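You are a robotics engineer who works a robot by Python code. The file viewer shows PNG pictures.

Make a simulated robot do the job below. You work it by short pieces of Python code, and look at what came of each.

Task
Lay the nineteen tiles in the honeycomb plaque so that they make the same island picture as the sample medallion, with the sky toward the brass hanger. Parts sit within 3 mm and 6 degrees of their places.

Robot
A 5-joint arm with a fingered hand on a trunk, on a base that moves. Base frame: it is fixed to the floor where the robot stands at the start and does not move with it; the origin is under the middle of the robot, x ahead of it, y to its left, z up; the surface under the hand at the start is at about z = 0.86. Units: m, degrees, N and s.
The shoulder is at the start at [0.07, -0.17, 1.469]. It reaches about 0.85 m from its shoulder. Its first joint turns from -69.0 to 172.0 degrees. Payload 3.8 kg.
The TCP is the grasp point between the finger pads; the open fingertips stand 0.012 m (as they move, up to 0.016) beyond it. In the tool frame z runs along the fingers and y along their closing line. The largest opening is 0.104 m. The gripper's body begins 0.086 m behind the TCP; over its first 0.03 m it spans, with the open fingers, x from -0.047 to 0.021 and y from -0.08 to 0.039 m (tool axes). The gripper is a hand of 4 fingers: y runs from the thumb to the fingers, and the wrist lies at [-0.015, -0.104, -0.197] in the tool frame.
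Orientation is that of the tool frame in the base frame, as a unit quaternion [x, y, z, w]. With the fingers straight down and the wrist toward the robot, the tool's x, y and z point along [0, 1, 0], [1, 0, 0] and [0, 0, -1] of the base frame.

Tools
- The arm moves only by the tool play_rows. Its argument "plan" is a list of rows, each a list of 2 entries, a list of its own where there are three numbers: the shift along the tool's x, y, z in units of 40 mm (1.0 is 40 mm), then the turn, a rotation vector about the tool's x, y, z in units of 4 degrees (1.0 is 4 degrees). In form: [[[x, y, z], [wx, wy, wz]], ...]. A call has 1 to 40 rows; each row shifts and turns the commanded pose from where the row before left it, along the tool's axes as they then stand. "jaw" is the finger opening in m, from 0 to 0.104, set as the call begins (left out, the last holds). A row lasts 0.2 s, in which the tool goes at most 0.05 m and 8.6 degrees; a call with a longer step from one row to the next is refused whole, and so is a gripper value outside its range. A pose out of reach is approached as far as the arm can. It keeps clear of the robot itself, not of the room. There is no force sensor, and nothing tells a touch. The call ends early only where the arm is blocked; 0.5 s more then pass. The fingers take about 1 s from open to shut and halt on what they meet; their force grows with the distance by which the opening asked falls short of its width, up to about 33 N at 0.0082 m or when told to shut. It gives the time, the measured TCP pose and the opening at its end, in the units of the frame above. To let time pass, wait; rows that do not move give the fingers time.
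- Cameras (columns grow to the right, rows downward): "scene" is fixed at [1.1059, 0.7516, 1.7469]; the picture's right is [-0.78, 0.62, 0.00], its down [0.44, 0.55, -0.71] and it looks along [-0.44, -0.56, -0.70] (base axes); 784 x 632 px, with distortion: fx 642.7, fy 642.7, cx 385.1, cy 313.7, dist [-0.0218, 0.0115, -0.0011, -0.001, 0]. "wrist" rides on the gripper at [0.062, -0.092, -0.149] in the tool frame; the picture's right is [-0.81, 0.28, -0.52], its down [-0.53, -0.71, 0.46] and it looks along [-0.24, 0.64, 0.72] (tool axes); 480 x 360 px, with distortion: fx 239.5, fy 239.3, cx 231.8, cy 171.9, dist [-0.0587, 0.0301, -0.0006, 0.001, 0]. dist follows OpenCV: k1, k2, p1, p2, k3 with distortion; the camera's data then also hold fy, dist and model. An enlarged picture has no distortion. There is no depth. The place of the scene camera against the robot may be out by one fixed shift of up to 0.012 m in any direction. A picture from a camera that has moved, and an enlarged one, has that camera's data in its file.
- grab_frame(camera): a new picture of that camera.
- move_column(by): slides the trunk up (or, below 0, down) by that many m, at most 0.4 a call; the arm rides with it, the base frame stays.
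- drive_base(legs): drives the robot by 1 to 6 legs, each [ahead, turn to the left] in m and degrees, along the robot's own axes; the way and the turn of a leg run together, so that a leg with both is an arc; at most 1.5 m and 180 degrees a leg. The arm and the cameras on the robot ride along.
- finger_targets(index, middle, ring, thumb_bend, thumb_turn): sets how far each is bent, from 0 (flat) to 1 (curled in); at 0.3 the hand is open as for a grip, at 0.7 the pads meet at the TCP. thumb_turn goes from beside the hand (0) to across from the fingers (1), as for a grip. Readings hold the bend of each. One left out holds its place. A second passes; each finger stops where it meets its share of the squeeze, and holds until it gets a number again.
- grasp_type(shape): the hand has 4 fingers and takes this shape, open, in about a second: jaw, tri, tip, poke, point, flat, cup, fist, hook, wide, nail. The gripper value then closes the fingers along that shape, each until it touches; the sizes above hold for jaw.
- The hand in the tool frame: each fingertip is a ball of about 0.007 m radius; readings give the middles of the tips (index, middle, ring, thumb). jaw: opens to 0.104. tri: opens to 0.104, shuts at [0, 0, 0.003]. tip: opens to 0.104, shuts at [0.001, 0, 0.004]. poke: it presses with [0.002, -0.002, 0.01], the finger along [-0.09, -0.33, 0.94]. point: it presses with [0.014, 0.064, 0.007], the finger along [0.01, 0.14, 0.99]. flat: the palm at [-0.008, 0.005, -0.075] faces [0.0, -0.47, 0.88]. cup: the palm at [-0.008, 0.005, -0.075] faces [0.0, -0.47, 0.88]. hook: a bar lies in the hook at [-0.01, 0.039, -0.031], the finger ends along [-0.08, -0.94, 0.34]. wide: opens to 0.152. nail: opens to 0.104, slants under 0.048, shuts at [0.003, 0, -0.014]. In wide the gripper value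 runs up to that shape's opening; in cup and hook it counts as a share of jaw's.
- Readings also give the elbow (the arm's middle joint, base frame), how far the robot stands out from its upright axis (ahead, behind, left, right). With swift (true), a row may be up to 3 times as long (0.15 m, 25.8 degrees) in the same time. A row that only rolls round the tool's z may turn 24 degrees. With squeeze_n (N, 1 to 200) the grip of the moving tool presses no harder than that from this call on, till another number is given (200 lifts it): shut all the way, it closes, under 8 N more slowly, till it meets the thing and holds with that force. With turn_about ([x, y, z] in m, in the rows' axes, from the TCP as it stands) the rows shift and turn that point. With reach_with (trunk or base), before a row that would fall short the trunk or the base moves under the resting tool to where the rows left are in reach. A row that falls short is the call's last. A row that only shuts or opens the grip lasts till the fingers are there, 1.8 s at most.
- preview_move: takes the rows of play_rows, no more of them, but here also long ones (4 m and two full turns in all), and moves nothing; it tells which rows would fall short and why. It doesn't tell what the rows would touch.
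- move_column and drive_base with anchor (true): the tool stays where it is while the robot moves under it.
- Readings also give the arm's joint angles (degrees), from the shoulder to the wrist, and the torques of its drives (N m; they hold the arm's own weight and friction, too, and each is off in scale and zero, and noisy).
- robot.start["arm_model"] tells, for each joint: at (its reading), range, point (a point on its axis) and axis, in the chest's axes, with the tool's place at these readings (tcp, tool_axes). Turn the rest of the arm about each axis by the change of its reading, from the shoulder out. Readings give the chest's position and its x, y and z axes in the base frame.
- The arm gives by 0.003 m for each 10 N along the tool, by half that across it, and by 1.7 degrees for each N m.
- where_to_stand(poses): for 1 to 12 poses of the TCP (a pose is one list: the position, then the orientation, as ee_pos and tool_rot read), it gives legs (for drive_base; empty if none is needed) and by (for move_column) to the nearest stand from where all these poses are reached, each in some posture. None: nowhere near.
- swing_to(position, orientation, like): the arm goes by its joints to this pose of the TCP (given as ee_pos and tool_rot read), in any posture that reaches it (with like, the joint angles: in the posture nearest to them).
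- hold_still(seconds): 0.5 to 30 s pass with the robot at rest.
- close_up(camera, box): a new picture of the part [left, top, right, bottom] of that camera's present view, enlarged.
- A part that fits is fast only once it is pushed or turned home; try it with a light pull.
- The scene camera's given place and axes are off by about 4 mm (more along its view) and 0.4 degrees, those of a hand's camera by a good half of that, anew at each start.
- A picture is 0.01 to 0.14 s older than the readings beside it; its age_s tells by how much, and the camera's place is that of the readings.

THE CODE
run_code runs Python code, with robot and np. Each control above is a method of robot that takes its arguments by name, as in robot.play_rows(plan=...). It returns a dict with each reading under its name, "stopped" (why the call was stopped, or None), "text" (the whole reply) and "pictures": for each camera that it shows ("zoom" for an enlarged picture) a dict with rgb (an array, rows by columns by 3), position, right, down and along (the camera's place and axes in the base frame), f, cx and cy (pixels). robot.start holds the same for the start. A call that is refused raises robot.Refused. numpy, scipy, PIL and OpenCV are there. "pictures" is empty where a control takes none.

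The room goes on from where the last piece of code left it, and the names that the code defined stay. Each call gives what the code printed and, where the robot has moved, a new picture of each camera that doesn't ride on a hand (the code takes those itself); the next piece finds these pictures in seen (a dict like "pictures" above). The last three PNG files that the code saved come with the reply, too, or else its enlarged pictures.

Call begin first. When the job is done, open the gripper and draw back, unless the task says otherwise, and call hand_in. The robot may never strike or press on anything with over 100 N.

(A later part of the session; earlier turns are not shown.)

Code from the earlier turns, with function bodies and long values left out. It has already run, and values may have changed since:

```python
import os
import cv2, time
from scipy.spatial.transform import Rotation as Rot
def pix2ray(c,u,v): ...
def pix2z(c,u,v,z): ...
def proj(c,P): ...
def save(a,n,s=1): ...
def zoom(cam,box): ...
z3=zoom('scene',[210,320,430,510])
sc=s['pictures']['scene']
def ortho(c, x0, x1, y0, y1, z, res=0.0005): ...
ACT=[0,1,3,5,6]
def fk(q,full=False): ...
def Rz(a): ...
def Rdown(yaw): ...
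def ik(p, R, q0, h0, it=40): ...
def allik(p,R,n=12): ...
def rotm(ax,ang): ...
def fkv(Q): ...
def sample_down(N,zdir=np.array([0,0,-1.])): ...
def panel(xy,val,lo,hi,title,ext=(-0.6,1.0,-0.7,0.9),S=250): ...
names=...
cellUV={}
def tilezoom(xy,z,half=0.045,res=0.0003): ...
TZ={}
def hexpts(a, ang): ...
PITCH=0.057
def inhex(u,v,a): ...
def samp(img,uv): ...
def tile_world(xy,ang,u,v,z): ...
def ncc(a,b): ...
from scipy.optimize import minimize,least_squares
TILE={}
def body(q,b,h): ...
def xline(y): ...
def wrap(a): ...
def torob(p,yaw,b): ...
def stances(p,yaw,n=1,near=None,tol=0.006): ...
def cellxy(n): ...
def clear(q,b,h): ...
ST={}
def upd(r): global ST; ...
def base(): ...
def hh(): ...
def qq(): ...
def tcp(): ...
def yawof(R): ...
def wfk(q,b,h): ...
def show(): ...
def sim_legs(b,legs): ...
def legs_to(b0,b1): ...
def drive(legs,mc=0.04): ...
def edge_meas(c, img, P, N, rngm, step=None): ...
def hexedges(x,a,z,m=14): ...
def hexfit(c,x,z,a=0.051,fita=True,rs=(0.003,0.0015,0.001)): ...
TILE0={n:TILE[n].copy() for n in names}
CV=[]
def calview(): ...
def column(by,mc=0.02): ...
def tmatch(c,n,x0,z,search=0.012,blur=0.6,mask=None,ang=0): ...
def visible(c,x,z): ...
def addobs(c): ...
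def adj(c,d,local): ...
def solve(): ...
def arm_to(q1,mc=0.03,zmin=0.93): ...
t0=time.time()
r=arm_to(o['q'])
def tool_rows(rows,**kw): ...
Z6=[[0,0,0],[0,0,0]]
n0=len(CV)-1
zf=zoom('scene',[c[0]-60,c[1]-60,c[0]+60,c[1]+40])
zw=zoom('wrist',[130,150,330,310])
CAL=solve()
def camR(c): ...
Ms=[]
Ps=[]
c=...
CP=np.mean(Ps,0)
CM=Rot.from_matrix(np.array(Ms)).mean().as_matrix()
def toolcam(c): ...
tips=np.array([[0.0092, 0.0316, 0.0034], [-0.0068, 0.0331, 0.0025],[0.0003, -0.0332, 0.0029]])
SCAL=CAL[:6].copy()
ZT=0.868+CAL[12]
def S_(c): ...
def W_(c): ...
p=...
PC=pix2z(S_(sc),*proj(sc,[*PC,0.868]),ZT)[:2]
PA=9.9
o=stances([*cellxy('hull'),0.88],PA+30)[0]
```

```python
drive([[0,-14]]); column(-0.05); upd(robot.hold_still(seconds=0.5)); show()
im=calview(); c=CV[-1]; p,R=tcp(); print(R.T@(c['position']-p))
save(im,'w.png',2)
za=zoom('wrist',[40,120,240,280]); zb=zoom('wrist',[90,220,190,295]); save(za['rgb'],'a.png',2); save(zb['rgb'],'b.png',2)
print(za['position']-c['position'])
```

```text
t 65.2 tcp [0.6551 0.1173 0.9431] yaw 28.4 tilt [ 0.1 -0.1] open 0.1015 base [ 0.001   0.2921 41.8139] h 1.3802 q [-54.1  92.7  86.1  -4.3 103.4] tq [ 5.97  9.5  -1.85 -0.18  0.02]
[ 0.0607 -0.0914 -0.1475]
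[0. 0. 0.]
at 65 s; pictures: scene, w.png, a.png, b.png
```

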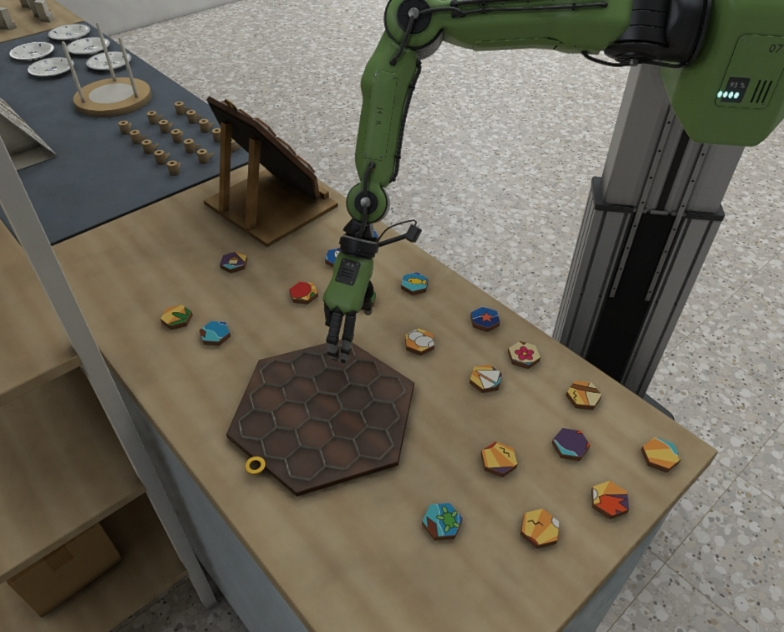

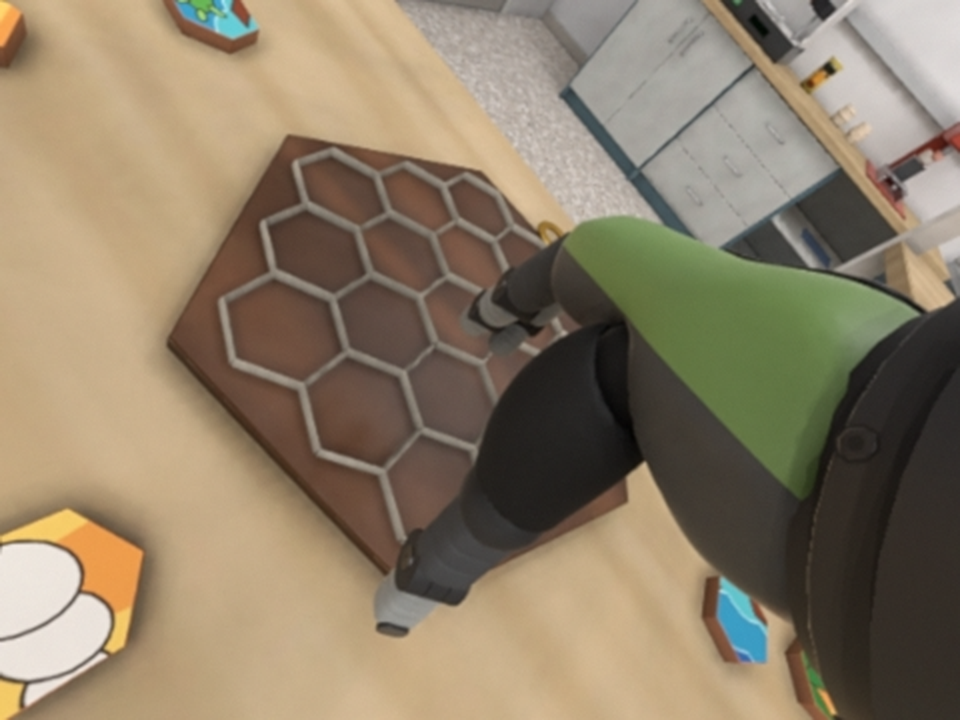

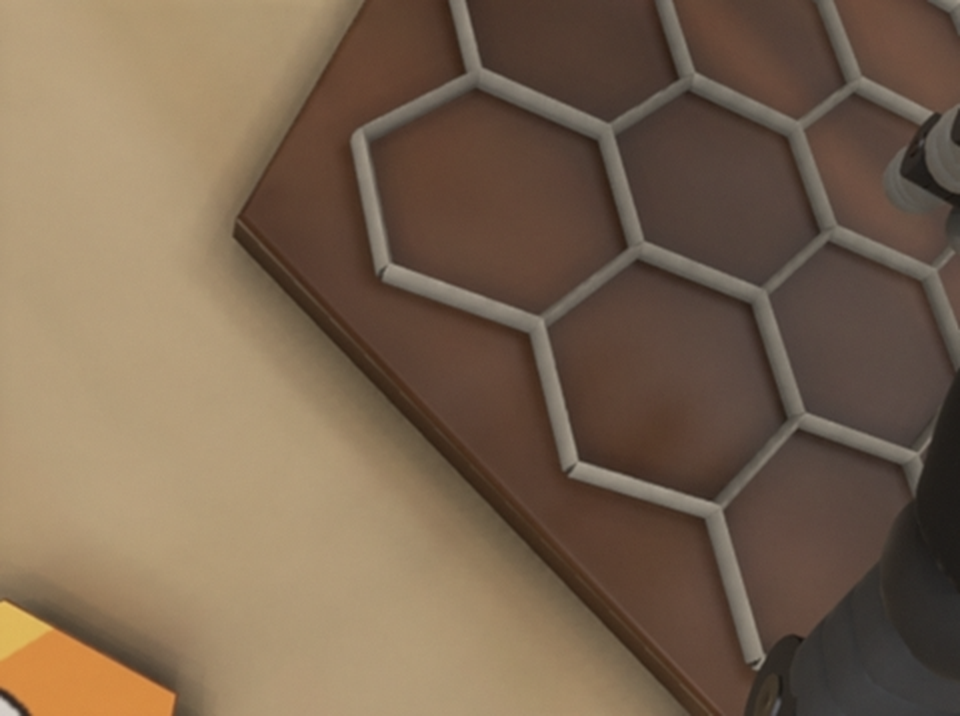

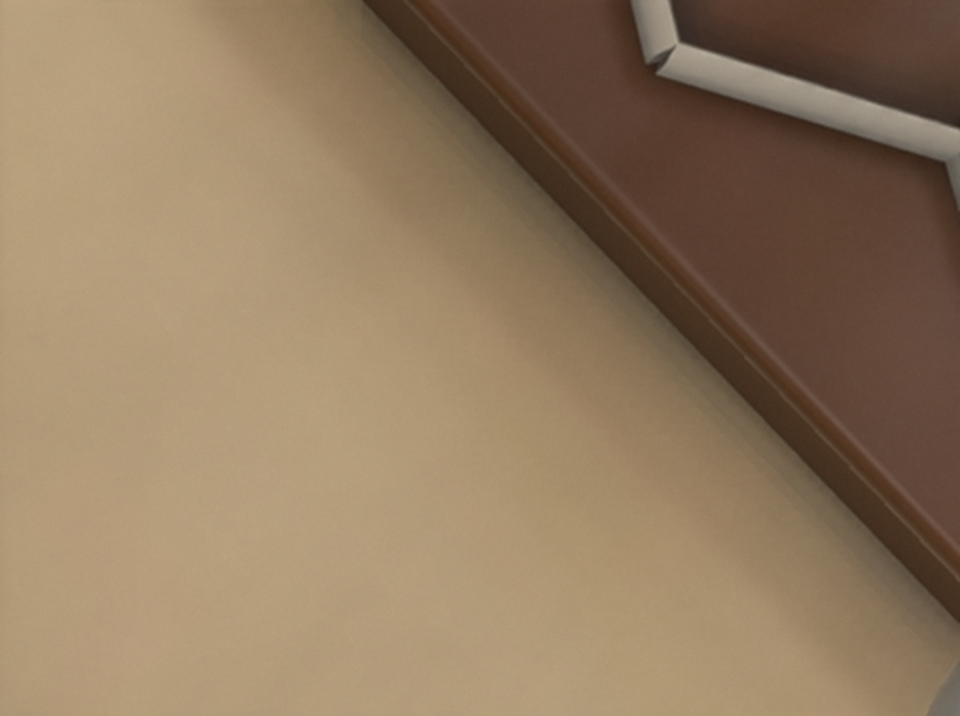

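```python
ED={}
for n in names:
    for k in range(6):
        nn=np.array([np.cos(np.radians(60*k)),np.sin(np.radians(60*k))]); m=cellUV[n]+nn/2; ED[tuple(m.round(3))]=(m,nn)
EU=np.array([m+np.array([-nn[1],nn[0]])*t for m,nn in ED.values() for t in (-0.15,-0.05,0.05,0.15)]); EN=np.array([nn for m,nn in ED.values() for t in range(4)])
def gridpts(x,z):  # x: cx,cy,ang,pitch
    return tile_world(x[:2],x[2],EU[:,0]*x[3],EU[:,1]*x[3],z),tile_world([0,0],x[2],EN[:,0],EN[:,1],0)
def ridge_meas(c,x,z,rr=0.006):
    P,N=gridpts(x,z); ts=np.linspace(-rr,rr,49)
    X=P[:,None]+ts[None,:,None]*N[:,None]; uv=proj(c,X.reshape(-1,3))
    v=samp(cv2.GaussianBlur(c['rgb'].astype(np.float32),(0,0),0.7),uv).reshape(len(P),len(ts),3); uv=uv.reshape(len(P),-1,2)
    g=v[...,1]/(v[...,0]+3); h_,w_=c['rgb'].shape[:2]
    ins=(uv.min((1,2))>1)&(uv[...,0].max(1)<w_-2)&(uv[...,1].max(1)<h_-2)
    lo=np.maximum(g[:,:4].mean(1),g[:,-4:].mean(1)); hi=g.max(1)
    wgt=np.clip((g-lo[:,None])/(hi-lo+1e-6)[:,None]*3-1,0,1)
    d=(wgt*ts).sum(1)/(wgt.sum(1)+1e-9); wid=wgt.sum(1)*(ts[1]-ts[0])
    ok=ins&(hi-lo>0.1)&(lo<0.82)&(wid>0.0015)&(wid<0.008)
    return P+d[:,None]*N,ok,wid,N
def gridfit(c,x,z,fitp=True):
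    x=np.array(x,float)
    for it in range(4):
        Q,ok,wid,N=ridge_meas(c,x,z,0.008 if it<2 else 0.006)
        f=lambda u:np.sum((gridpts(x+u*[.001,.001,1,.001*fitp],z)[0]-Q)*N,1)[ok]*1000
        o=least_squares(f,np.zeros(4),loss='cauchy',f_scale=0.3); x+=o.x*[.001,.001,1,.001*fitp]
    return x,ok.sum(),np.median(np.abs(o.fun))
for zr in (0.868,0.872,0.876):
    print(zr,'scene',gridfit(S_(z3),[*PC,PA,PITCH],zr))
    for c in (CV[-1],za,CV[2],CV[7],CV[8]): print('   wrist',gridfit(W_(c),[*PC,PA,PITCH],zr))
Q,ok,wid,N=ridge_meas(W_(za),[*PC,PA,PITCH],0.872); 
d=Q-W_(za)['position']; sl=np.abs((d*N).sum(1)/d[:,2]); print(np.c_[sl,wid*1000][ok][np.argsort(sl[ok])][::4].T)
Q,ok,wid,N=ridge_meas(S_(z3),[*PC,PA,PITCH],0.872); 
d=Q-S_(z3)['position']; sl=np.abs((d*N).sum(1)/d[:,2]); print(np.c_[sl,wid*1000][ok][np.argsort(sl[ok])][::20].T)
c=proj(S_(sc),[*cellxy('leaf'),0.87]); ze=zoom('scene',[c[0]-65,c[1]-50,c[0]+65,c[1]+55]); save(ze['rgb'],'a.png',1.5); save(TZ['hull']['rgb'],'b.png',1.5)
```

```text
0.868 scene (array([ 0.7607,  0.1608, 10.1916,  0.0566]), np.int64(239), np.float64(0.06856177599093521))
   wrist (array([ 0.7727,  0.1691, 10.2616,  0.0582]), np.int64(124), np.float64(0.10597955512179943))
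   wrist (array([ 0.7731,  0.1688, 10.277 ,  0.0584]), np.int64(87), np.float64(0.08050623937159014))
   wrist (array([ 0.7667,  0.1685, 10.1651,  0.0571]), np.int64(179), np.float64(0.09020959153649437))
   wrist (array([ 0.7692,  0.1689, 10.1609,  0.0577]), np.int64(203), np.float64(0.08460151499781789))
   wrist (array([ 0.7682,  0.1662, 10.2458,  0.0577]), np.int64(157), np.float64(0.08952652500430594))
0.872 scene (array([ 0.7623,  0.1635, 10.1912,  0.0564]), np.int64(239), np.float64(0.06862531251578138))
   wrist (array([ 0.7687,  0.1683, 10.2619,  0.0572]), np.int64(126), np.float64(0.11120257409165307))
   wrist (array([ 0.769 ,  0.168 , 10.2807,  0.0573]), np.int64(89), np.float64(0.07462601290254428))
   wrist (array([ 0.7651,  0.168 , 10.1661,  0.0566]), np.int64(180), np.float64(0.0866880399090024))
   wrist (array([ 0.7668,  0.1677, 10.1607,  0.0569]), np.int64(203), np.float64(0.08538384365882701))
   wrist (array([ 0.7661,  0.1667, 10.246 ,  0.0569]), np.int64(158), np.float64(0.09043336605857663))
0.876 scene (array([ 0.7639,  0.1662, 10.1911,  0.0561]), np.int64(240), np.float64(0.07046443660839186))
   wrist (array([ 0.7646,  0.1675, 10.2647,  0.0561]), np.int64(131), np.float64(0.11040333468457152))
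   wrist (array([ 0.765 ,  0.1673, 10.28  ,  0.0563]), np.int64(90), np.float64(0.07259854859657762))
   wrist (array([ 0.7635,  0.1675, 10.1651,  0.056 ]), np.int64(181), np.float64(0.09093688472491865))
   wrist (array([ 0.7643,  0.1666, 10.1594,  0.0562]), np.int64(205), np.float64(0.08398002035984864))
   wrist (array([ 0.7641,  0.1673, 10.2462,  0.0561]), np.int64(159), np.float64(0.09117649215962315))
[[0.0104 0.1216 0.1403 0.1424 0.2723 0.4017]
 [3.4624 3.4491 3.5362 3.6447 3.8392 4.2771]]
[[0.0055 0.0707 0.1674 0.2648 0.4991 0.564  0.6276 0.6603 0.6936 0.7306 0.7638 0.8286]
 [3.3949 3.3768 3.5709 3.7062 4.1849 4.4931 4.6489 4.9717 5.2218 5.2418 5.3163 5.935 ]]
at 65 s; pictures: a.png, b.png
```

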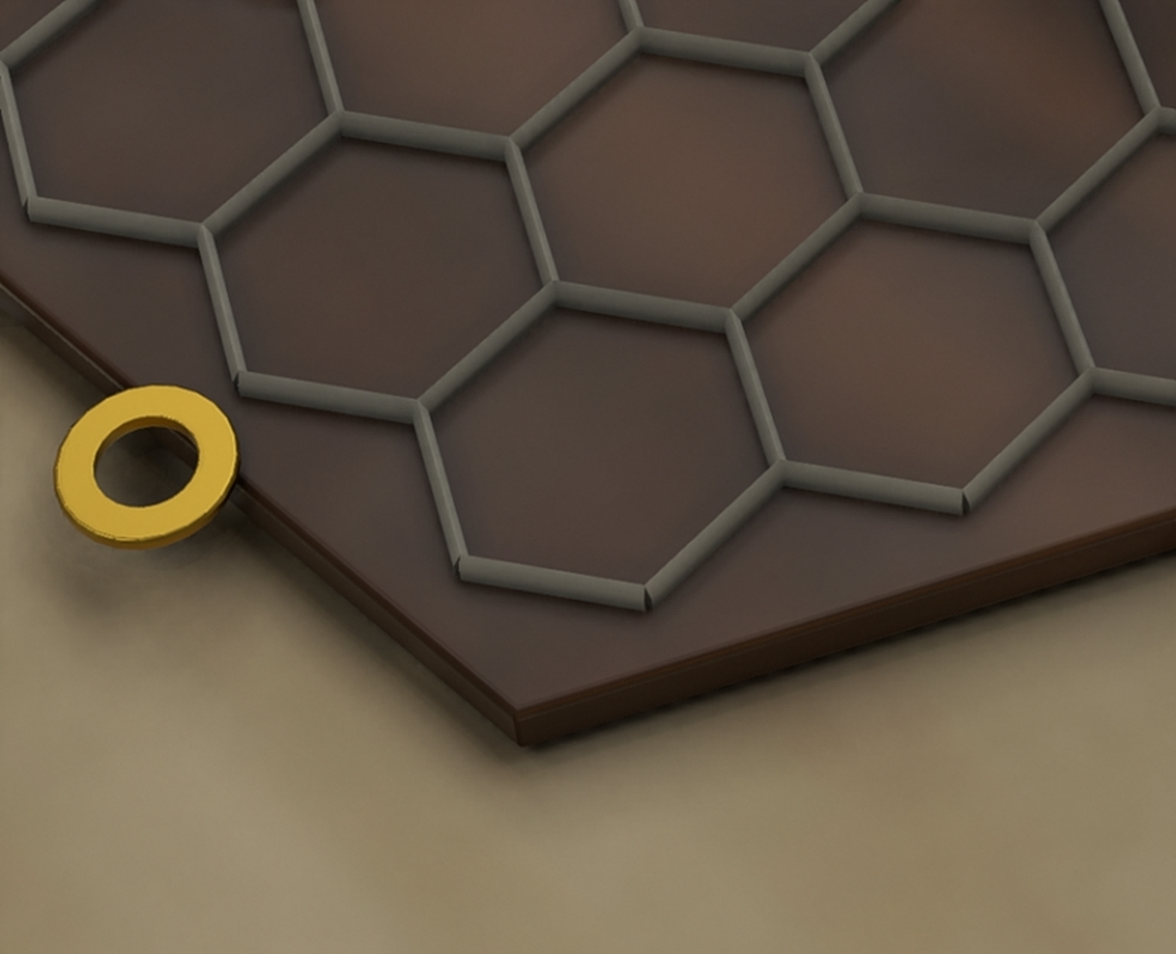

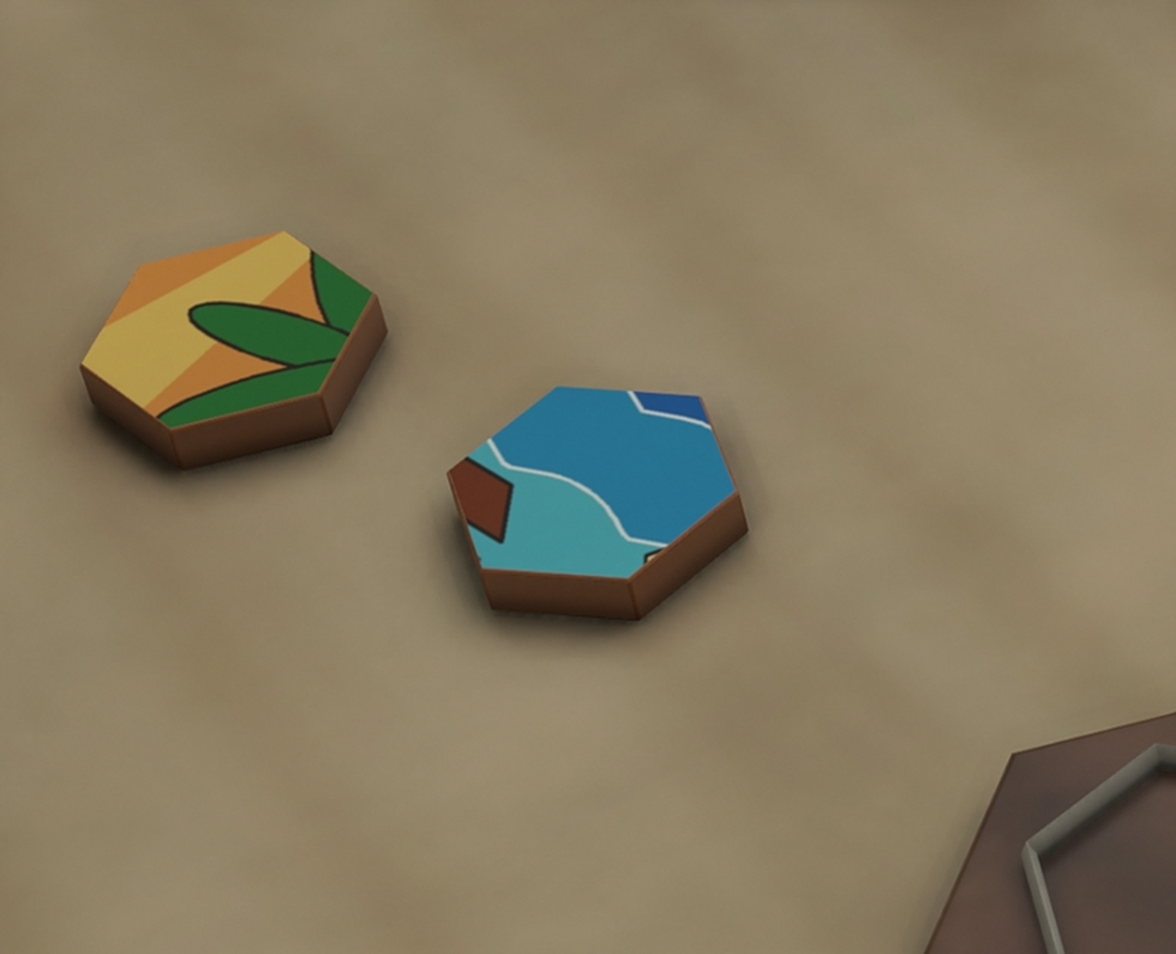

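```python
def height(c,top,bot,ztop=None,zbot=None):
    if ztop is not None:
        P=pix2z(c,*top,ztop); zs=np.linspace(-0.03,0,301); e=[np.linalg.norm(proj(c,P+[0,0,z])-bot) for z in zs]
    else:
        P=pix2z(c,*bot,zbot); zs=np.linspace(0,0.03,301); e=[np.linalg.norm(proj(c,P+[0,0,z])-top) for z in zs]
    return zs[np.argmin(e)],min(e)
print(height(S_(TZ['hull']),np.array([631,578])/1.5,np.array([638,620])/1.5,ztop=ZT))
print(height(S_(TZ['hull']),np.array([323,393])/1.5,np.array([332,433])/1.5,ztop=ZT))
print(height(S_(ze),np.array([516,711])/1.5,np.array([523,746])/1.5,zbot=0.86))
print(height(S_(ze),np.array([647,586])/1.5,np.array([650,611])/1.5,zbot=0.872))
PC=np.array([0.7640,0.1668]);PA=10.2;PITCH=0.0561
c=proj(S_(sc),[*cellxy('leaf'),0.87])
pv=S_(ze); pp=proj(S_(sc),pix2z(pv,648/1.5,598/1.5,0.876)); z_=zoom('scene',[pp[0]-30,pp[1]-20,pp[0]+30,pp[1]+28]); save(z_['rgb'],'a.png',1.3); print(z_['f'])
zb=zoom('wrist',[120,190,200,250]); save(zb['rgb'],'b.png',2)
```

```text
(np.float64(-0.011800000000000001), np.float64(2.7084639625894726))
(np.float64(-0.011300000000000001), np.float64(2.1365191610203778))
(np.float64(0.011399999999999999), np.float64(0.25703138540914255))
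(np.float64(0.007899999999999999), np.float64(0.5779516005283031))
8370.9
at 65 s; pictures: a.png, b.png
```

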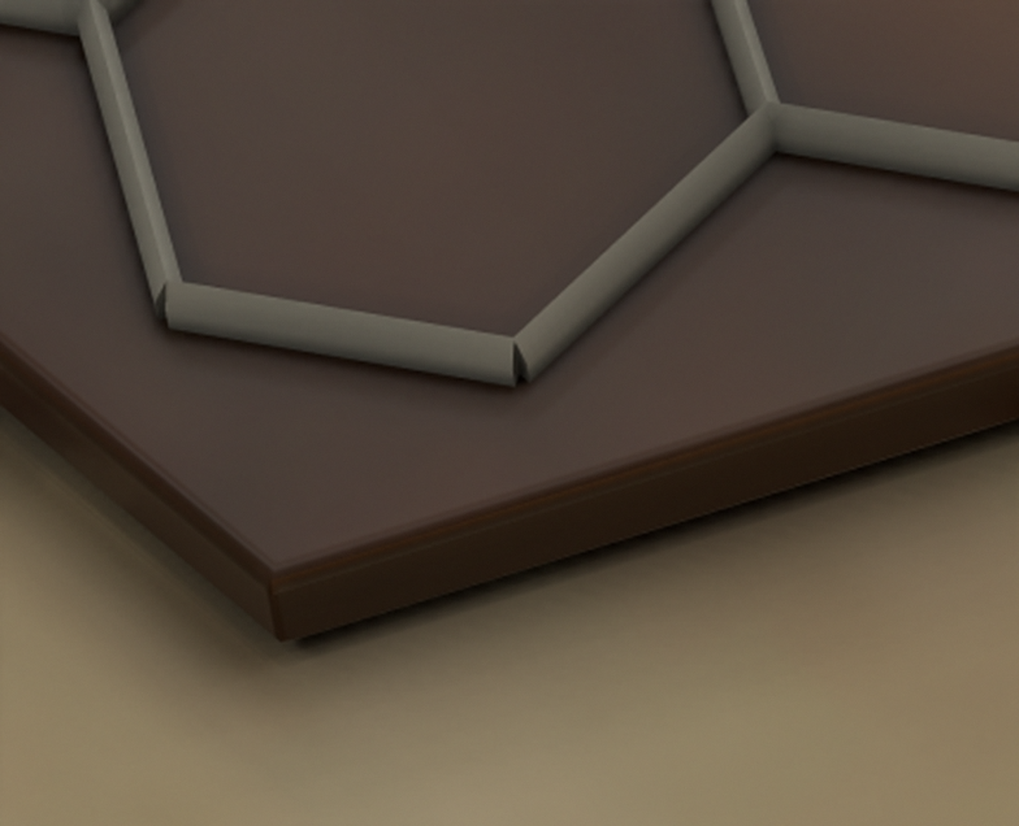

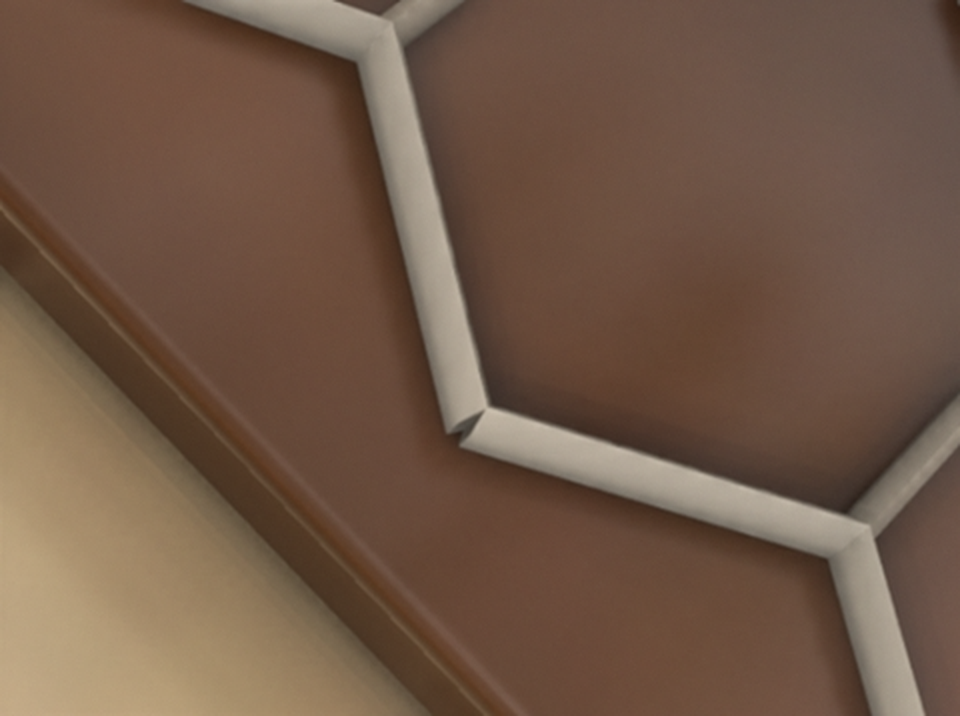

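```python
AF=0.05095; ZT=0.8721; ZP=ZT+0.012
def wcam(c):
    p,R=tcp(); t=toolcam(c); c2=dict(c); c2['position']=p+R@t['position']
    for k in('right','down','along'): c2[k]=R@t[k]
    return c2
def wframe(): return wcam(robot.grab_frame(camera='wrist')['pictures']['wrist'])
WN=dict(CV[0])
def wzoom(P,half=0.042):
    c=wcam(WN); t=np.radians(np.arange(0,360,30)); uv=proj(c,np.array(P)+half*np.c_[np.cos(t),np.sin(t),0*t])
    m=(uv.min(0)+uv.max(0))/2; e=(uv.max(0)-uv.min(0))/2; w=max(e[0],e[1]*4/3); box=[max(m[0]-w,0),max(m[1]-w*.75,0),min(m[0]+w,480),min(m[1]+w*.75,360)]
    return wcam(zoom('wrist',box))
def goto(p,yaw,o=None,ztrav=0.97):
    if o is None:
        oo=stances(p,yaw,near=base()); assert oo,'no stance'; o=oo[0]
    q1=o['q']; 
    low=min(fk(qq()+(q1-qq())*t)[0][2] for t in np.linspace(0,1,15))
    need=min(ztrav-low,1.485)
    if need>hh()+0.003: column(need-hh())
    b0=base(); b1=np.array(o['b'])
    d=b1[:2]-b0[:2]
    if np.linalg.norm(d)<0.008: legs=[[0,float(wrap(b1[2]-b0[2]))]]
    else: legs=legs_to(b0,b1)
    path=sim_legs(b0,legs)
    c0=min(clear(qq(),b,hh())[0] for b in path); c1=min(clear(q1,b,hh())[0] for b in path)
    ca=lambda b:min(clear(qq()+(q1-qq())*t,b,hh())[0] for t in np.linspace(0,1,10))
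    if min(c0,ca(b1))>=min(c1,ca(b0)): drive(legs,mc=0.025); arm_to(q1,mc=0.02)
    else: arm_to(q1,mc=0.02); drive(legs,mc=0.025)
    return o
def settle(p,yaw):
    # posture for the pose at the base's actual place; then trunk down to it
    pr,Rr=torob(p,yaw,base()); q,h,e=ik(pr,Rr,qq(),1.25); assert e<1e-4,('ik',e,q,h)
    return q,h
def move_to(p,yaw,step=0.01,R1=None,**kw):
    p0,R0=tcp(); R1=Rdown(yaw) if R1 is None else R1
    return shift(np.array(p)-p0,Rot.from_matrix(R1@R0.T).as_rotvec(),step,**kw)
def shift(dp,dw=(0,0,0),step=0.01,**kw):
    p0,R0=tcp(); dp=np.array(dp,float); dw=np.array(dw,float)
    n=int(max(np.linalg.norm(dp)/step,np.degrees(np.linalg.norm(dw))/3))+1; rows=[]
    for k in range(n):
        R=Rot.from_rotvec(dw*k/n).as_matrix()@R0
        rows.append([(R.T@dp/n/0.04).tolist(),(np.degrees(R.T@dw/n)/4).tolist()])
    r=tool_rows(rows,**kw)
    for k in r:
        if 'short' in k: print('SHORT',r[k])
    return r
n='cloud'; yaw=TILE[n][2]+30; tgt=np.r_[TILE[n][:2],0.905]
o=goto(tgt,yaw); show(); print(o)
q,h=settle(tgt,yaw); print(q,h)
arm_to(q); column(h-hh()); tool_rows([Z6],jaw=0.07); show(); print(tgt,yaw)
c=wzoom([*TILE[n][:2],ZT]); save(c['rgb'],'a.png',2)
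```

```text
t 72.8 tcp [0.5344 0.1496 0.9701] yaw 84.3 tilt [0.  0.1] open 0.1015 base [ 0.0235  0.2991 42.9212] h 1.4505 q [-61.6  87.4  90.3  23.1  52.3] tq [ 4.52  7.45 -0.7   0.35  0.  ]
{'b': array([ 0.023 ,  0.2983, 42.9083]), 'q': array([-61.5239,  87.3072,   0.    ,  90.4225,   0.    ,  22.8662,  52.3216]), 'h': np.float64(1.3857329323193617), 'S': np.float64(0.044367713916234945), 'ce': np.float64(0.25362503271547154)}
[-61.5773  87.1721   0.      90.356    0.      22.9292  52.1869] 1.3862478113925463
t 76.0 tcp [0.5332 0.1501 0.9057] yaw 83.9 tilt [0.  0.1] open 0.071 base [ 0.0222  0.2975 42.9131] h 1.386 q [-61.5  87.2  90.4  22.9  52.3] tq [ 3.43  7.44 -0.77  0.37  0.  ]
[0.5337 0.1502 0.905 ] 83.88884903151107
at 76 s; pictures: scene, a.png
```

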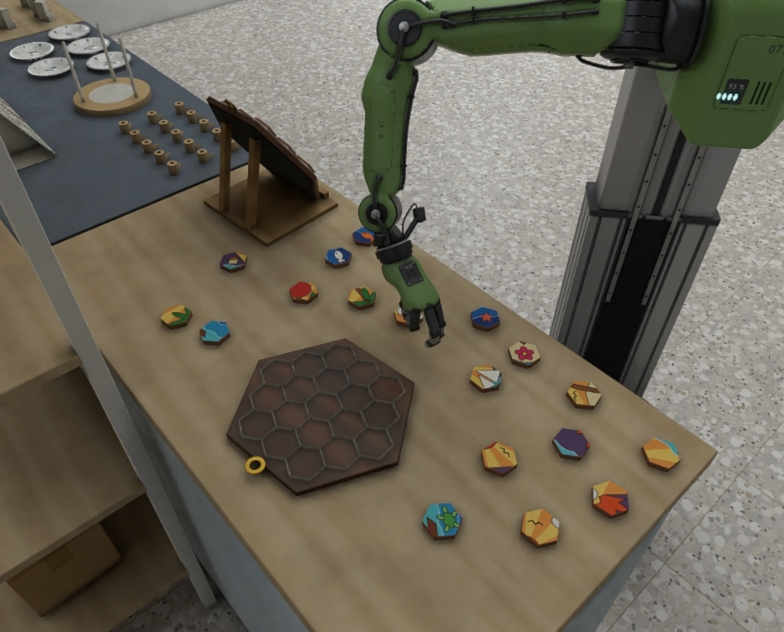

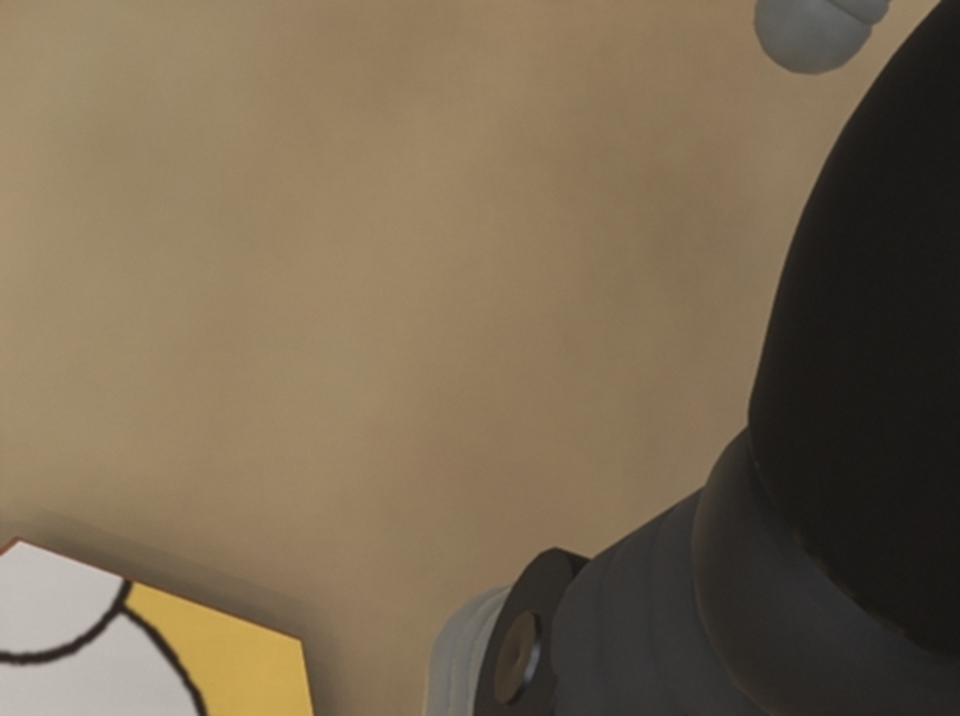

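```python
w=wframe(); save(w['rgb'],'w.png',2); print(proj(w,[*TILE['cloud'][:2],ZT]), proj(S_(sc),[*TILE['cloud'][:2],ZT]), proj(S_(sc),tcp()[0]))
z_=zoom('scene',[350,270,480,380]); save(z_['rgb'],'b.png')
print(os.listdir('pics')[-10:])
```

```text
[207.8316 227.8539] [419.6109 339.4936] [420.4235 326.6926]
['026_zoom.png', '005_zoom.json', '095_wrist.json', '001_scene.json', '011_wrist.json', '093_wrist.png', '086_zoom.png', '012_scene.json', '067_wrist.json', '031_zoom.png']
at 76 s; pictures: w.png, b.png
```

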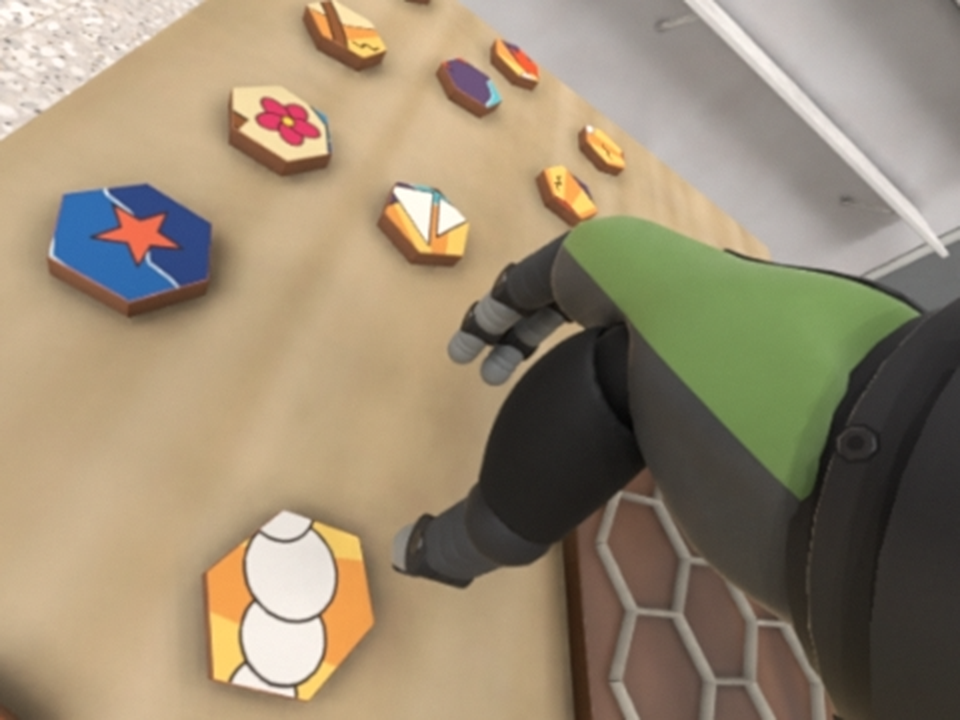

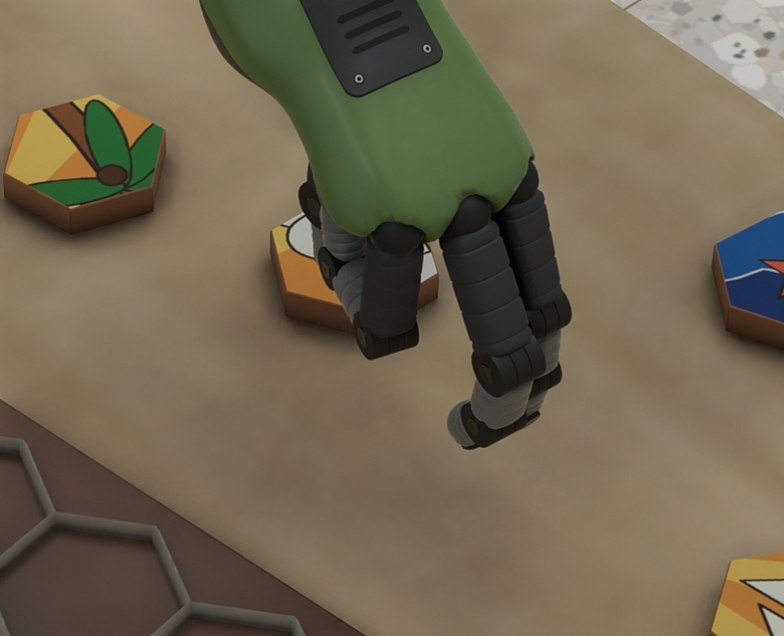

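```python
def hexfit3(c,x,a=None,rs=(0.003,0.0015,0.001),freez=True,tilt=False,draw=None):
    # x: X,Y,ang,Z[,tx,ty]
    a=AF if a is None else a
    img=cv2.GaussianBlur(c['rgb'].astype(np.float32),(0,0),1.0); x=np.r_[np.array(x,float),np.zeros(6-len(x))]; hgt,wid=img.shape[:2]
    def model(x):
        P,N,ss=hexedges(x[:3],a,x[3],18); P[:,2]+=(P[:,:2]-x[:2])@np.radians(x[4:6]); return P,N
    sc_=np.array([.001,.001,1,.001*freez,1*tilt,1*tilt])
    for rr in rs:
        P,N=model(x); d,w=edge_meas(c,img,P,N,rr); Q=P+d[:,None]*N; uv=proj(c,Q)
        ci=samp(img,proj(c,Q-N*0.0012)); co=samp(img,proj(c,Q+N*0.0012))
        sat=lambda v:(v.max(1)-v.min(1))/(v.max(1)+1)
        hand=lambda v:(sat(v)<0.2)&(v.max(1)<125)|(v.max(1)<42)
        ok=(w>4)&~hand(ci)&~hand(co)&(np.abs(d)<rr*0.9)&(uv.min(1)>3)&(uv[:,0]<wid-4)&(uv[:,1]<hgt-4)
        T=np.c_[-N[:,1],N[:,0],N[:,2]]; tg=proj(c,Q+T*0.001)-uv; s_=np.linalg.norm(tg,axis=1).mean(); tg/=np.linalg.norm(tg,axis=1)[:,None]; nn=np.c_[-tg[:,1],tg[:,0]]
        def f(u):
            P2,_=model(x+u*sc_); return np.r_[(np.sum((proj(c,P2)-uv)*nn,1)/s_)[ok],u*0.01]
        o=least_squares(f,np.zeros(6),loss='cauchy',f_scale=0.15); x=x+o.x*sc_
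    r=np.abs(o.fun[:-6]); good=np.zeros(len(ok),bool); good[np.where(ok)[0][r<0.3]]=True
    if draw:
        im=cv2.resize(c['rgb'],None,fx=1.5,fy=1.5,interpolation=cv2.INTER_CUBIC)
        for p_,g_ in zip(proj(c,model(x)[0]),good): cv2.circle(im,(int(p_[0]*1.5+.75),int(p_[1]*1.5+.75)),2,(0,255,0) if g_ else (255,0,255),-1)
        if draw is True: return x,good.reshape(6,-1).sum(1),im
        save(im,draw)
    return x,good.reshape(6,-1).sum(1)
p=pix2z(w,145,303,ZT); x,s_=tmatch(w,'cloud',[p[0],p[1],TILE['cloud'][2]],ZT,0.006,ang=30); print(x,s_,x-TILE['cloud'])
c=wzoom([*x[:2],ZT]); print(hexfit3(c,[*x,ZT],draw='a.png'))
TILE['cloud']=x
sv=S_(robot.grab_frame(camera='scene')['pictures']['scene'])
for n in names:
    x,s_=tmatch(sv,n,TILE[n],ZT,0.003); print(n,((x-TILE[n])*[1000,1000,1]).round(1),round(s_,2),end=' | ')
print(gridfit(S_(zoom('scene',[210,320,430,510])),[*PC,PA,PITCH],0.876))
```

```text
[ 0.5054  0.0853 60.4792] 0.9882053680733213 [-0.0283 -0.0649  6.5903]
(array([ 0.5054,  0.0852, 60.4127,  0.8722,  0.    ,  0.    ]), array([18, 13, 18, 18, 18, 18]))
leaf [ 0.2 -1.4 -0.4] 0.96 | birdcloud [-0.  -0.7 -0.1] 0.9 | cloud [ 12.9  -1.8 -14.3] 0.09 | palm [ 0.1 -1.2 -0.6] 0.95 | sun [ 0.3 -1.   0.5] 0.91 | bird2 [-0.2 -0.8  0.1] 0.92 | volcano [-0.1 -0.5  0. ] 0.94 | trunk [-0.1 -0.9 -0. ] 0.93 | rays [ 0.3 -0.9  0.3] 0.95 | sail [-0.  -0.8 -0.2] 0.9 | purple [-0.3 -0.8 -0.2] 0.93 | hut [-0.  -1.7 -0.2] 0.92 | flower [-0.2 -1.  -0. ] 0.91 | hull [ 0.2 -1.3 -0.3] 0.9 | turtle [ 0.  -0.7  0.2] 0.91 | yfish [ 3.9 14.8 49.2] 0.23 | star [ 0.2 -0.9  0.8] 0.89 | ofish [ 0.9 -1.6  1.1] 0.75 | wfish [-0.2 -1.4 -0.8] 0.92 | (array([ 0.7639,  0.1662, 10.1873,  0.0561]), np.int64(221), np.float64(0.08716513794032191))
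at 76 s; pictures: a.png
```

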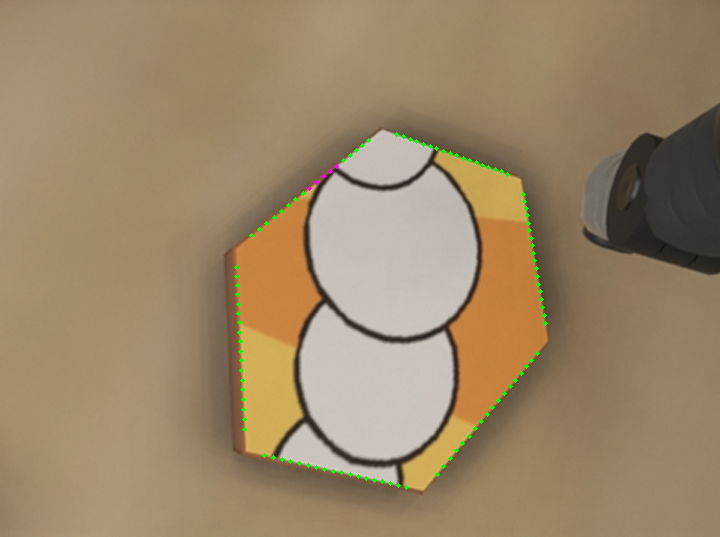

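```python
def sceneshot(box=(300,200,540,400)): return zoom('scene',box)['rgb']
n='cloud'; yaw=TILE[n][2]+30; tgt=np.r_[TILE[n][:2],0.905]; ims=[]
o=goto(tgt,yaw); show(); ims.append(sceneshot())
q,h=settle(tgt,yaw); arm_to(q); show(); ims.append(sceneshot())
column(h-hh()); show(); ims.append(sceneshot()); print(tgt,yaw)
save(np.hstack(ims),'b.png',0.8)
c=wzoom([*TILE[n][:2],ZT]); x,g_=hexfit3(c,[*TILE[n],ZT],draw='a.png'); print(x,g_,tcp()[1].T@(x[[0,1,3]]-tcp()[0]))
```

```text
t 86.4 tcp [0.507  0.0913 1.0079] yaw 91.0 tilt [0.1 0.1] open 0.0715 base [ 0.0288  0.2883 30.1187] h 1.4517 q [-62.5 101.6  94.3  28.1  48.5] tq [ 6.5   7.36 -1.03  0.36  0.02]
t 87.1 tcp [0.5055 0.0859 1.0044] yaw 90.7 tilt [0.1 0.1] open 0.0715 base [ 0.0274  0.2878 30.1727] h 1.4518 q [-62.8 100.8  93.9  28.3  48.1] tq [ 6.42  6.65 -0.98  0.48 -0.06]
t 88.8 tcp [0.5062 0.0859 0.906 ] yaw 90.7 tilt [0.1 0.1] open 0.0715 base [ 0.0287  0.2881 30.1649] h 1.3534 q [-62.8 100.8  93.9  28.2  48.1] tq [ 6.12  6.53 -1.26  0.37 -0.02]
[0.5054 0.0853 0.905 ] 90.47918114702856
[ 0.5064  0.0856 60.3008  0.8723  0.      0.    ] [18 13 18 16  5 18] [-0.0002 -0.0004  0.0337]
at 89 s; pictures: scene, b.png, a.png
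```

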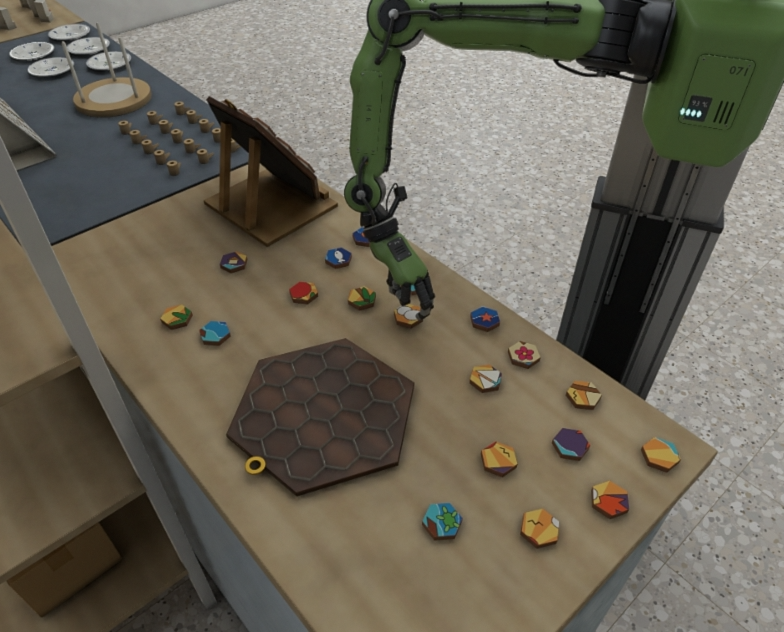

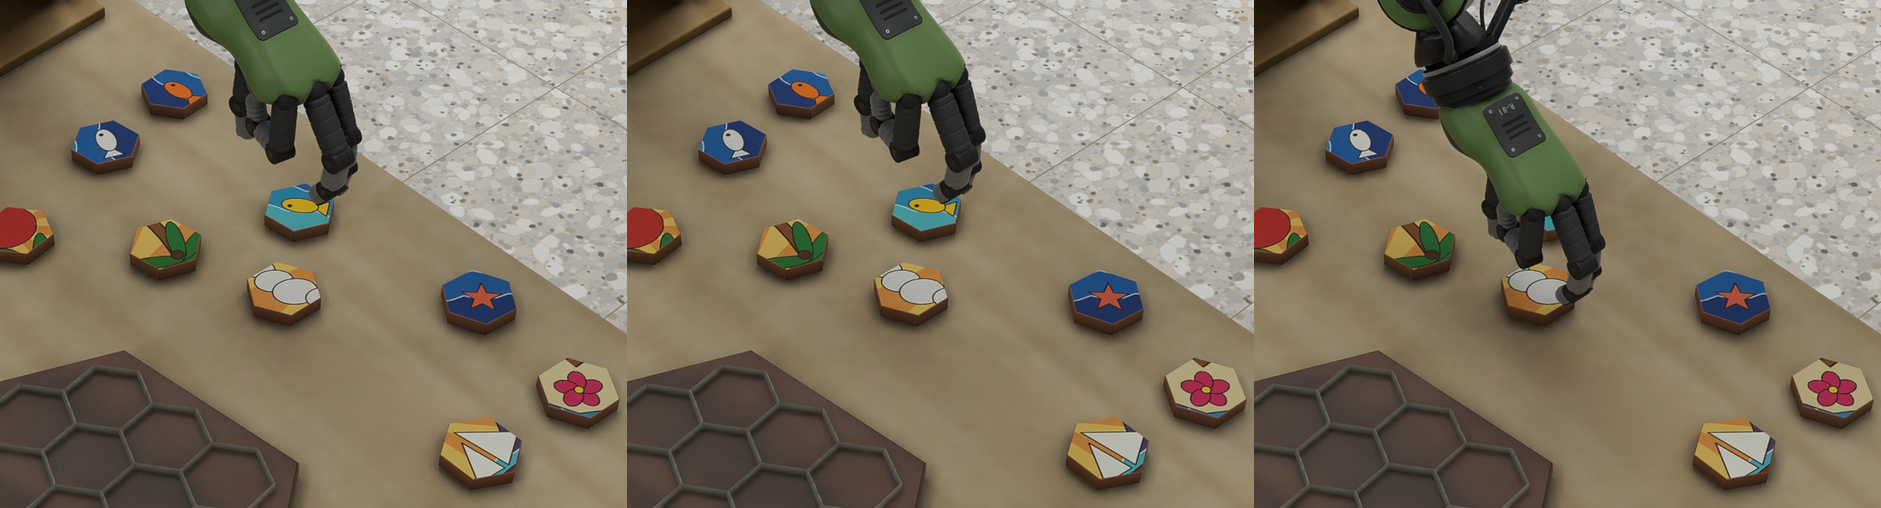

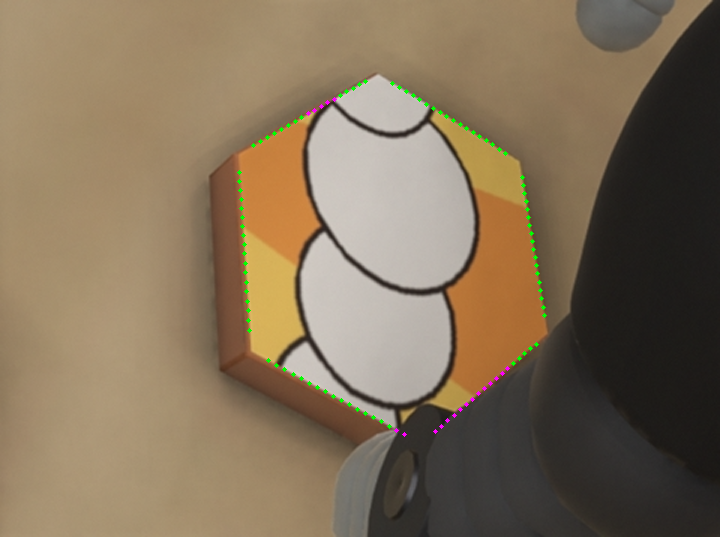

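```python
def rel(x): p,R=tcp(); return R.T@(x[[0,1,3]]-p)
def meas(n,guess=None,z=ZT,draw=None,**kw):
    g=TILE[n] if guess is None else guess
    c=wzoom([g[0],g[1],z]); return hexfit3(c,[g[0],g[1],g[2],z],draw=draw,**kw)
TILE['cloud']=x[:3]
tool_rows([Z6],jaw=0.066,squeeze_n=8)
shift([0,0,-0.028],step=0.007)
for k in range(9):
    x,g_=meas('cloud',draw='a.png'); print(k,(rel(x)*1000).round(2),g_,tcp()[0],hh(),np.array(ST['joint torques'])[ACT],np.array(ST['fingertips'])[[0,1,3],2],ST['opening'])
    if k>1 and prev-rel(x)[2]<0.0003 and prev2-rel(x)[2]<0.001: break
    prev2=prev if k else 1; prev=rel(x)[2]
    if k<8: shift([0,0,-0.001])
```

```text
0 [-1.77  0.56 32.39] [18 13 18 15  2 18] [0.5039 0.0835 0.9052] 1.3533 [ 5.99  6.66 -0.72  0.33 -0.04] [0.0038 0.0037 0.0033] 0.0681
1 [-1.89  0.6  32.29] [18 13 18 14  3 18] [0.5039 0.0836 0.9052] 1.3533 [ 6.76  6.73 -0.67  0.49  0.  ] [0.0038 0.0037 0.0033] 0.0681
2 [-1.72  1.   31.21] [18 13 18 14  2 18] [0.5038 0.0843 0.9032] 1.3527 [ 6.98  7.28 -0.96  0.45  0.03] [0.0038 0.0037 0.0033] 0.0681
3 [-1.78  0.92 31.35] [18 13 18 15  2 18] [0.5037 0.0844 0.9033] 1.3527 [ 6.6   6.7  -0.68  0.49 -0.07] [0.0038 0.0037 0.0033] 0.0681
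at 92 s; pictures: scene, a.png
```

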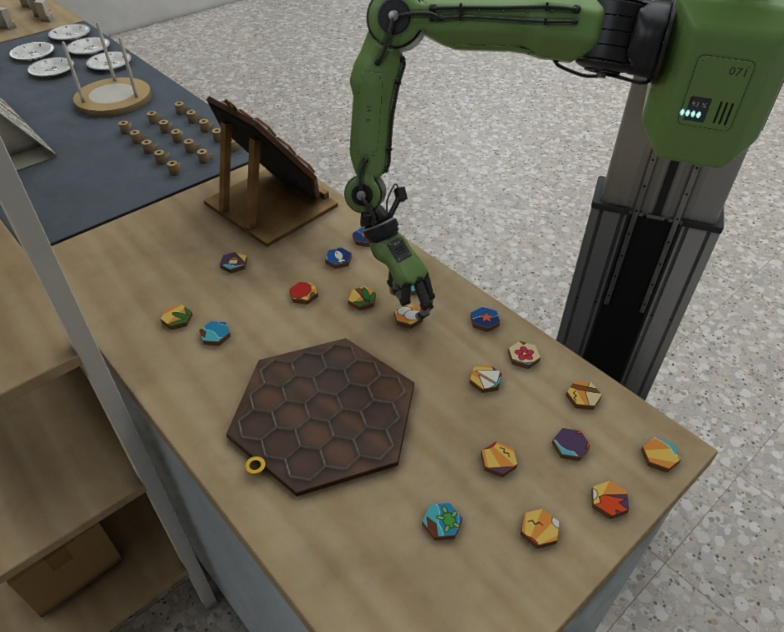

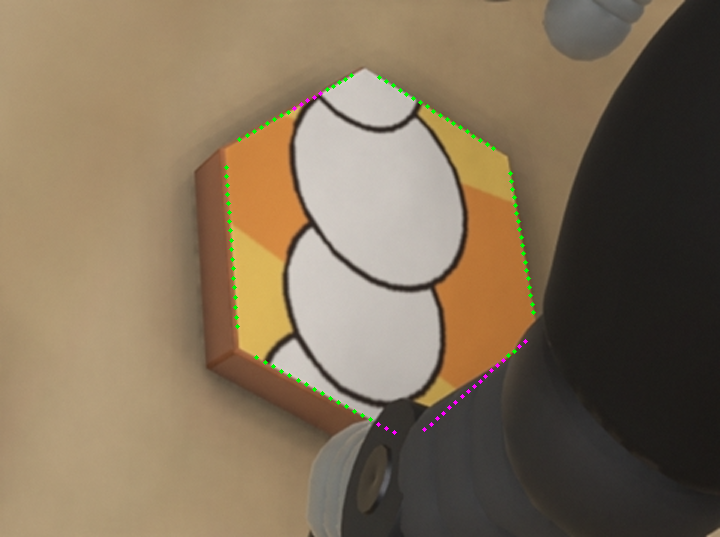

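```python
print(ST['text'])
for d in (0.002,0.005,0.01,0.02):
    print(d,robot.preview_move(plan=[[[0,0,d/0.04],[0,0,0]]])['text'].split('\n')[0])
r=shift([0,0,0.01],step=0.005); print(r['text'][:400]); show()
```

```text
time_s: 91.6
ee_pos: [0.5037, 0.0844, 0.9033]
tool_rot: [-0.006, 1.0, 0.001, 0.001]
opening: 0.0681
shape: tri
bend: [0.44, 0.45, 0.95, 0.44, 0.99]
fingertips: [[0.0093, 0.0408, 0.0038], [-0.0091, 0.0399, 0.0037], [-0.0249, -0.0072, -0.0556], [0.0002, -0.0408, 0.0033]]
joint angles: [-62.9, 100.6, 0.0, 93.9, 0.0, 28.2, 47.9]
joint torques: [6.6, 6.7, 0.24, -0.68, -0.06, 0.49, -0.07]
elbow: [0.4013, -0.0786, 1.3559]
joints allow a turn about the tool's z of: [0.0, 0.0]
trunk travel left (down, up): [-0.805, 0.135]
robot x, y, heading: [0.0325, 0.2864, 30.1]
stands out: [0.365, 0.272, 0.309, 0.581]
chest position: [0.029, 0.2886, 1.3527]
chest axes: [[0.8645, 0.5026, 0.0], [-0.5026, 0.8645, 0.0002], [0.0001, -0.0002, 1.0]]
0.002 every row is in reach
0.005 would fall short: row 1 (row 1: the arm can't take that pose from this posture; short by 0.004 m and 0.0 degrees; no clear posture reaches the last pose from here; with reach_with the robot looks for a place from which the rows are in reach)
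0.01 would fall short: row 1 (row 1: the arm can't take that pose from this posture; short by 0.009 m and 0.0 degrees; no clear posture reaches the last pose from here; it does with the tool turned by [-21.0, -21.0, 0.0] degrees about the base axes; with reach_with the robot looks for a place from which the rows are in reach)
0.02 would fall short: row 1 (row 1: the arm can't take that pose from this posture; short by 0.019 m and 0.0 degrees; no clear posture reaches the last pose from here; it does with the tool turned by [0.0, -15.0, 0.0] degrees about the base axes; with reach_with the robot looks for a place from which the rows are in reach)
time_s: 92.1
ee_pos: [0.5049, 0.0855, 0.9049]
tool_rot: [-0.006, 1.0, 0.001, 0.001]
opening: 0.0681
shape: tri
bend: [0.44, 0.45, 0.95, 0.44, 0.99]
fingertips: [[0.0093, 0.0408, 0.0038], [-0.0091, 0.0399, 0.0037], [-0.0249, -0.0072, -0.0556], [0.0002, -0.0408, 0.0033]]
joint angles: [-62.8, 100.7, 0.0, 93.9, 0.0, 28.2, 48.0]
joint torques: [6.55, 6.55, 0.32, -0.87, -0.05, 0.35, -0.01]
elbow: [0.40
t 92.1 tcp [0.5049 0.0855 0.9049] yaw 90.7 tilt [0.1 0.1] open 0.0681 base [ 0.0279  0.2893 30.1727] h 1.3524 q [-62.8 100.7  93.9  28.2  48. ] tq [ 6.55  6.55 -0.87  0.35 -0.01]
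at 92 s; pictures: scene
```

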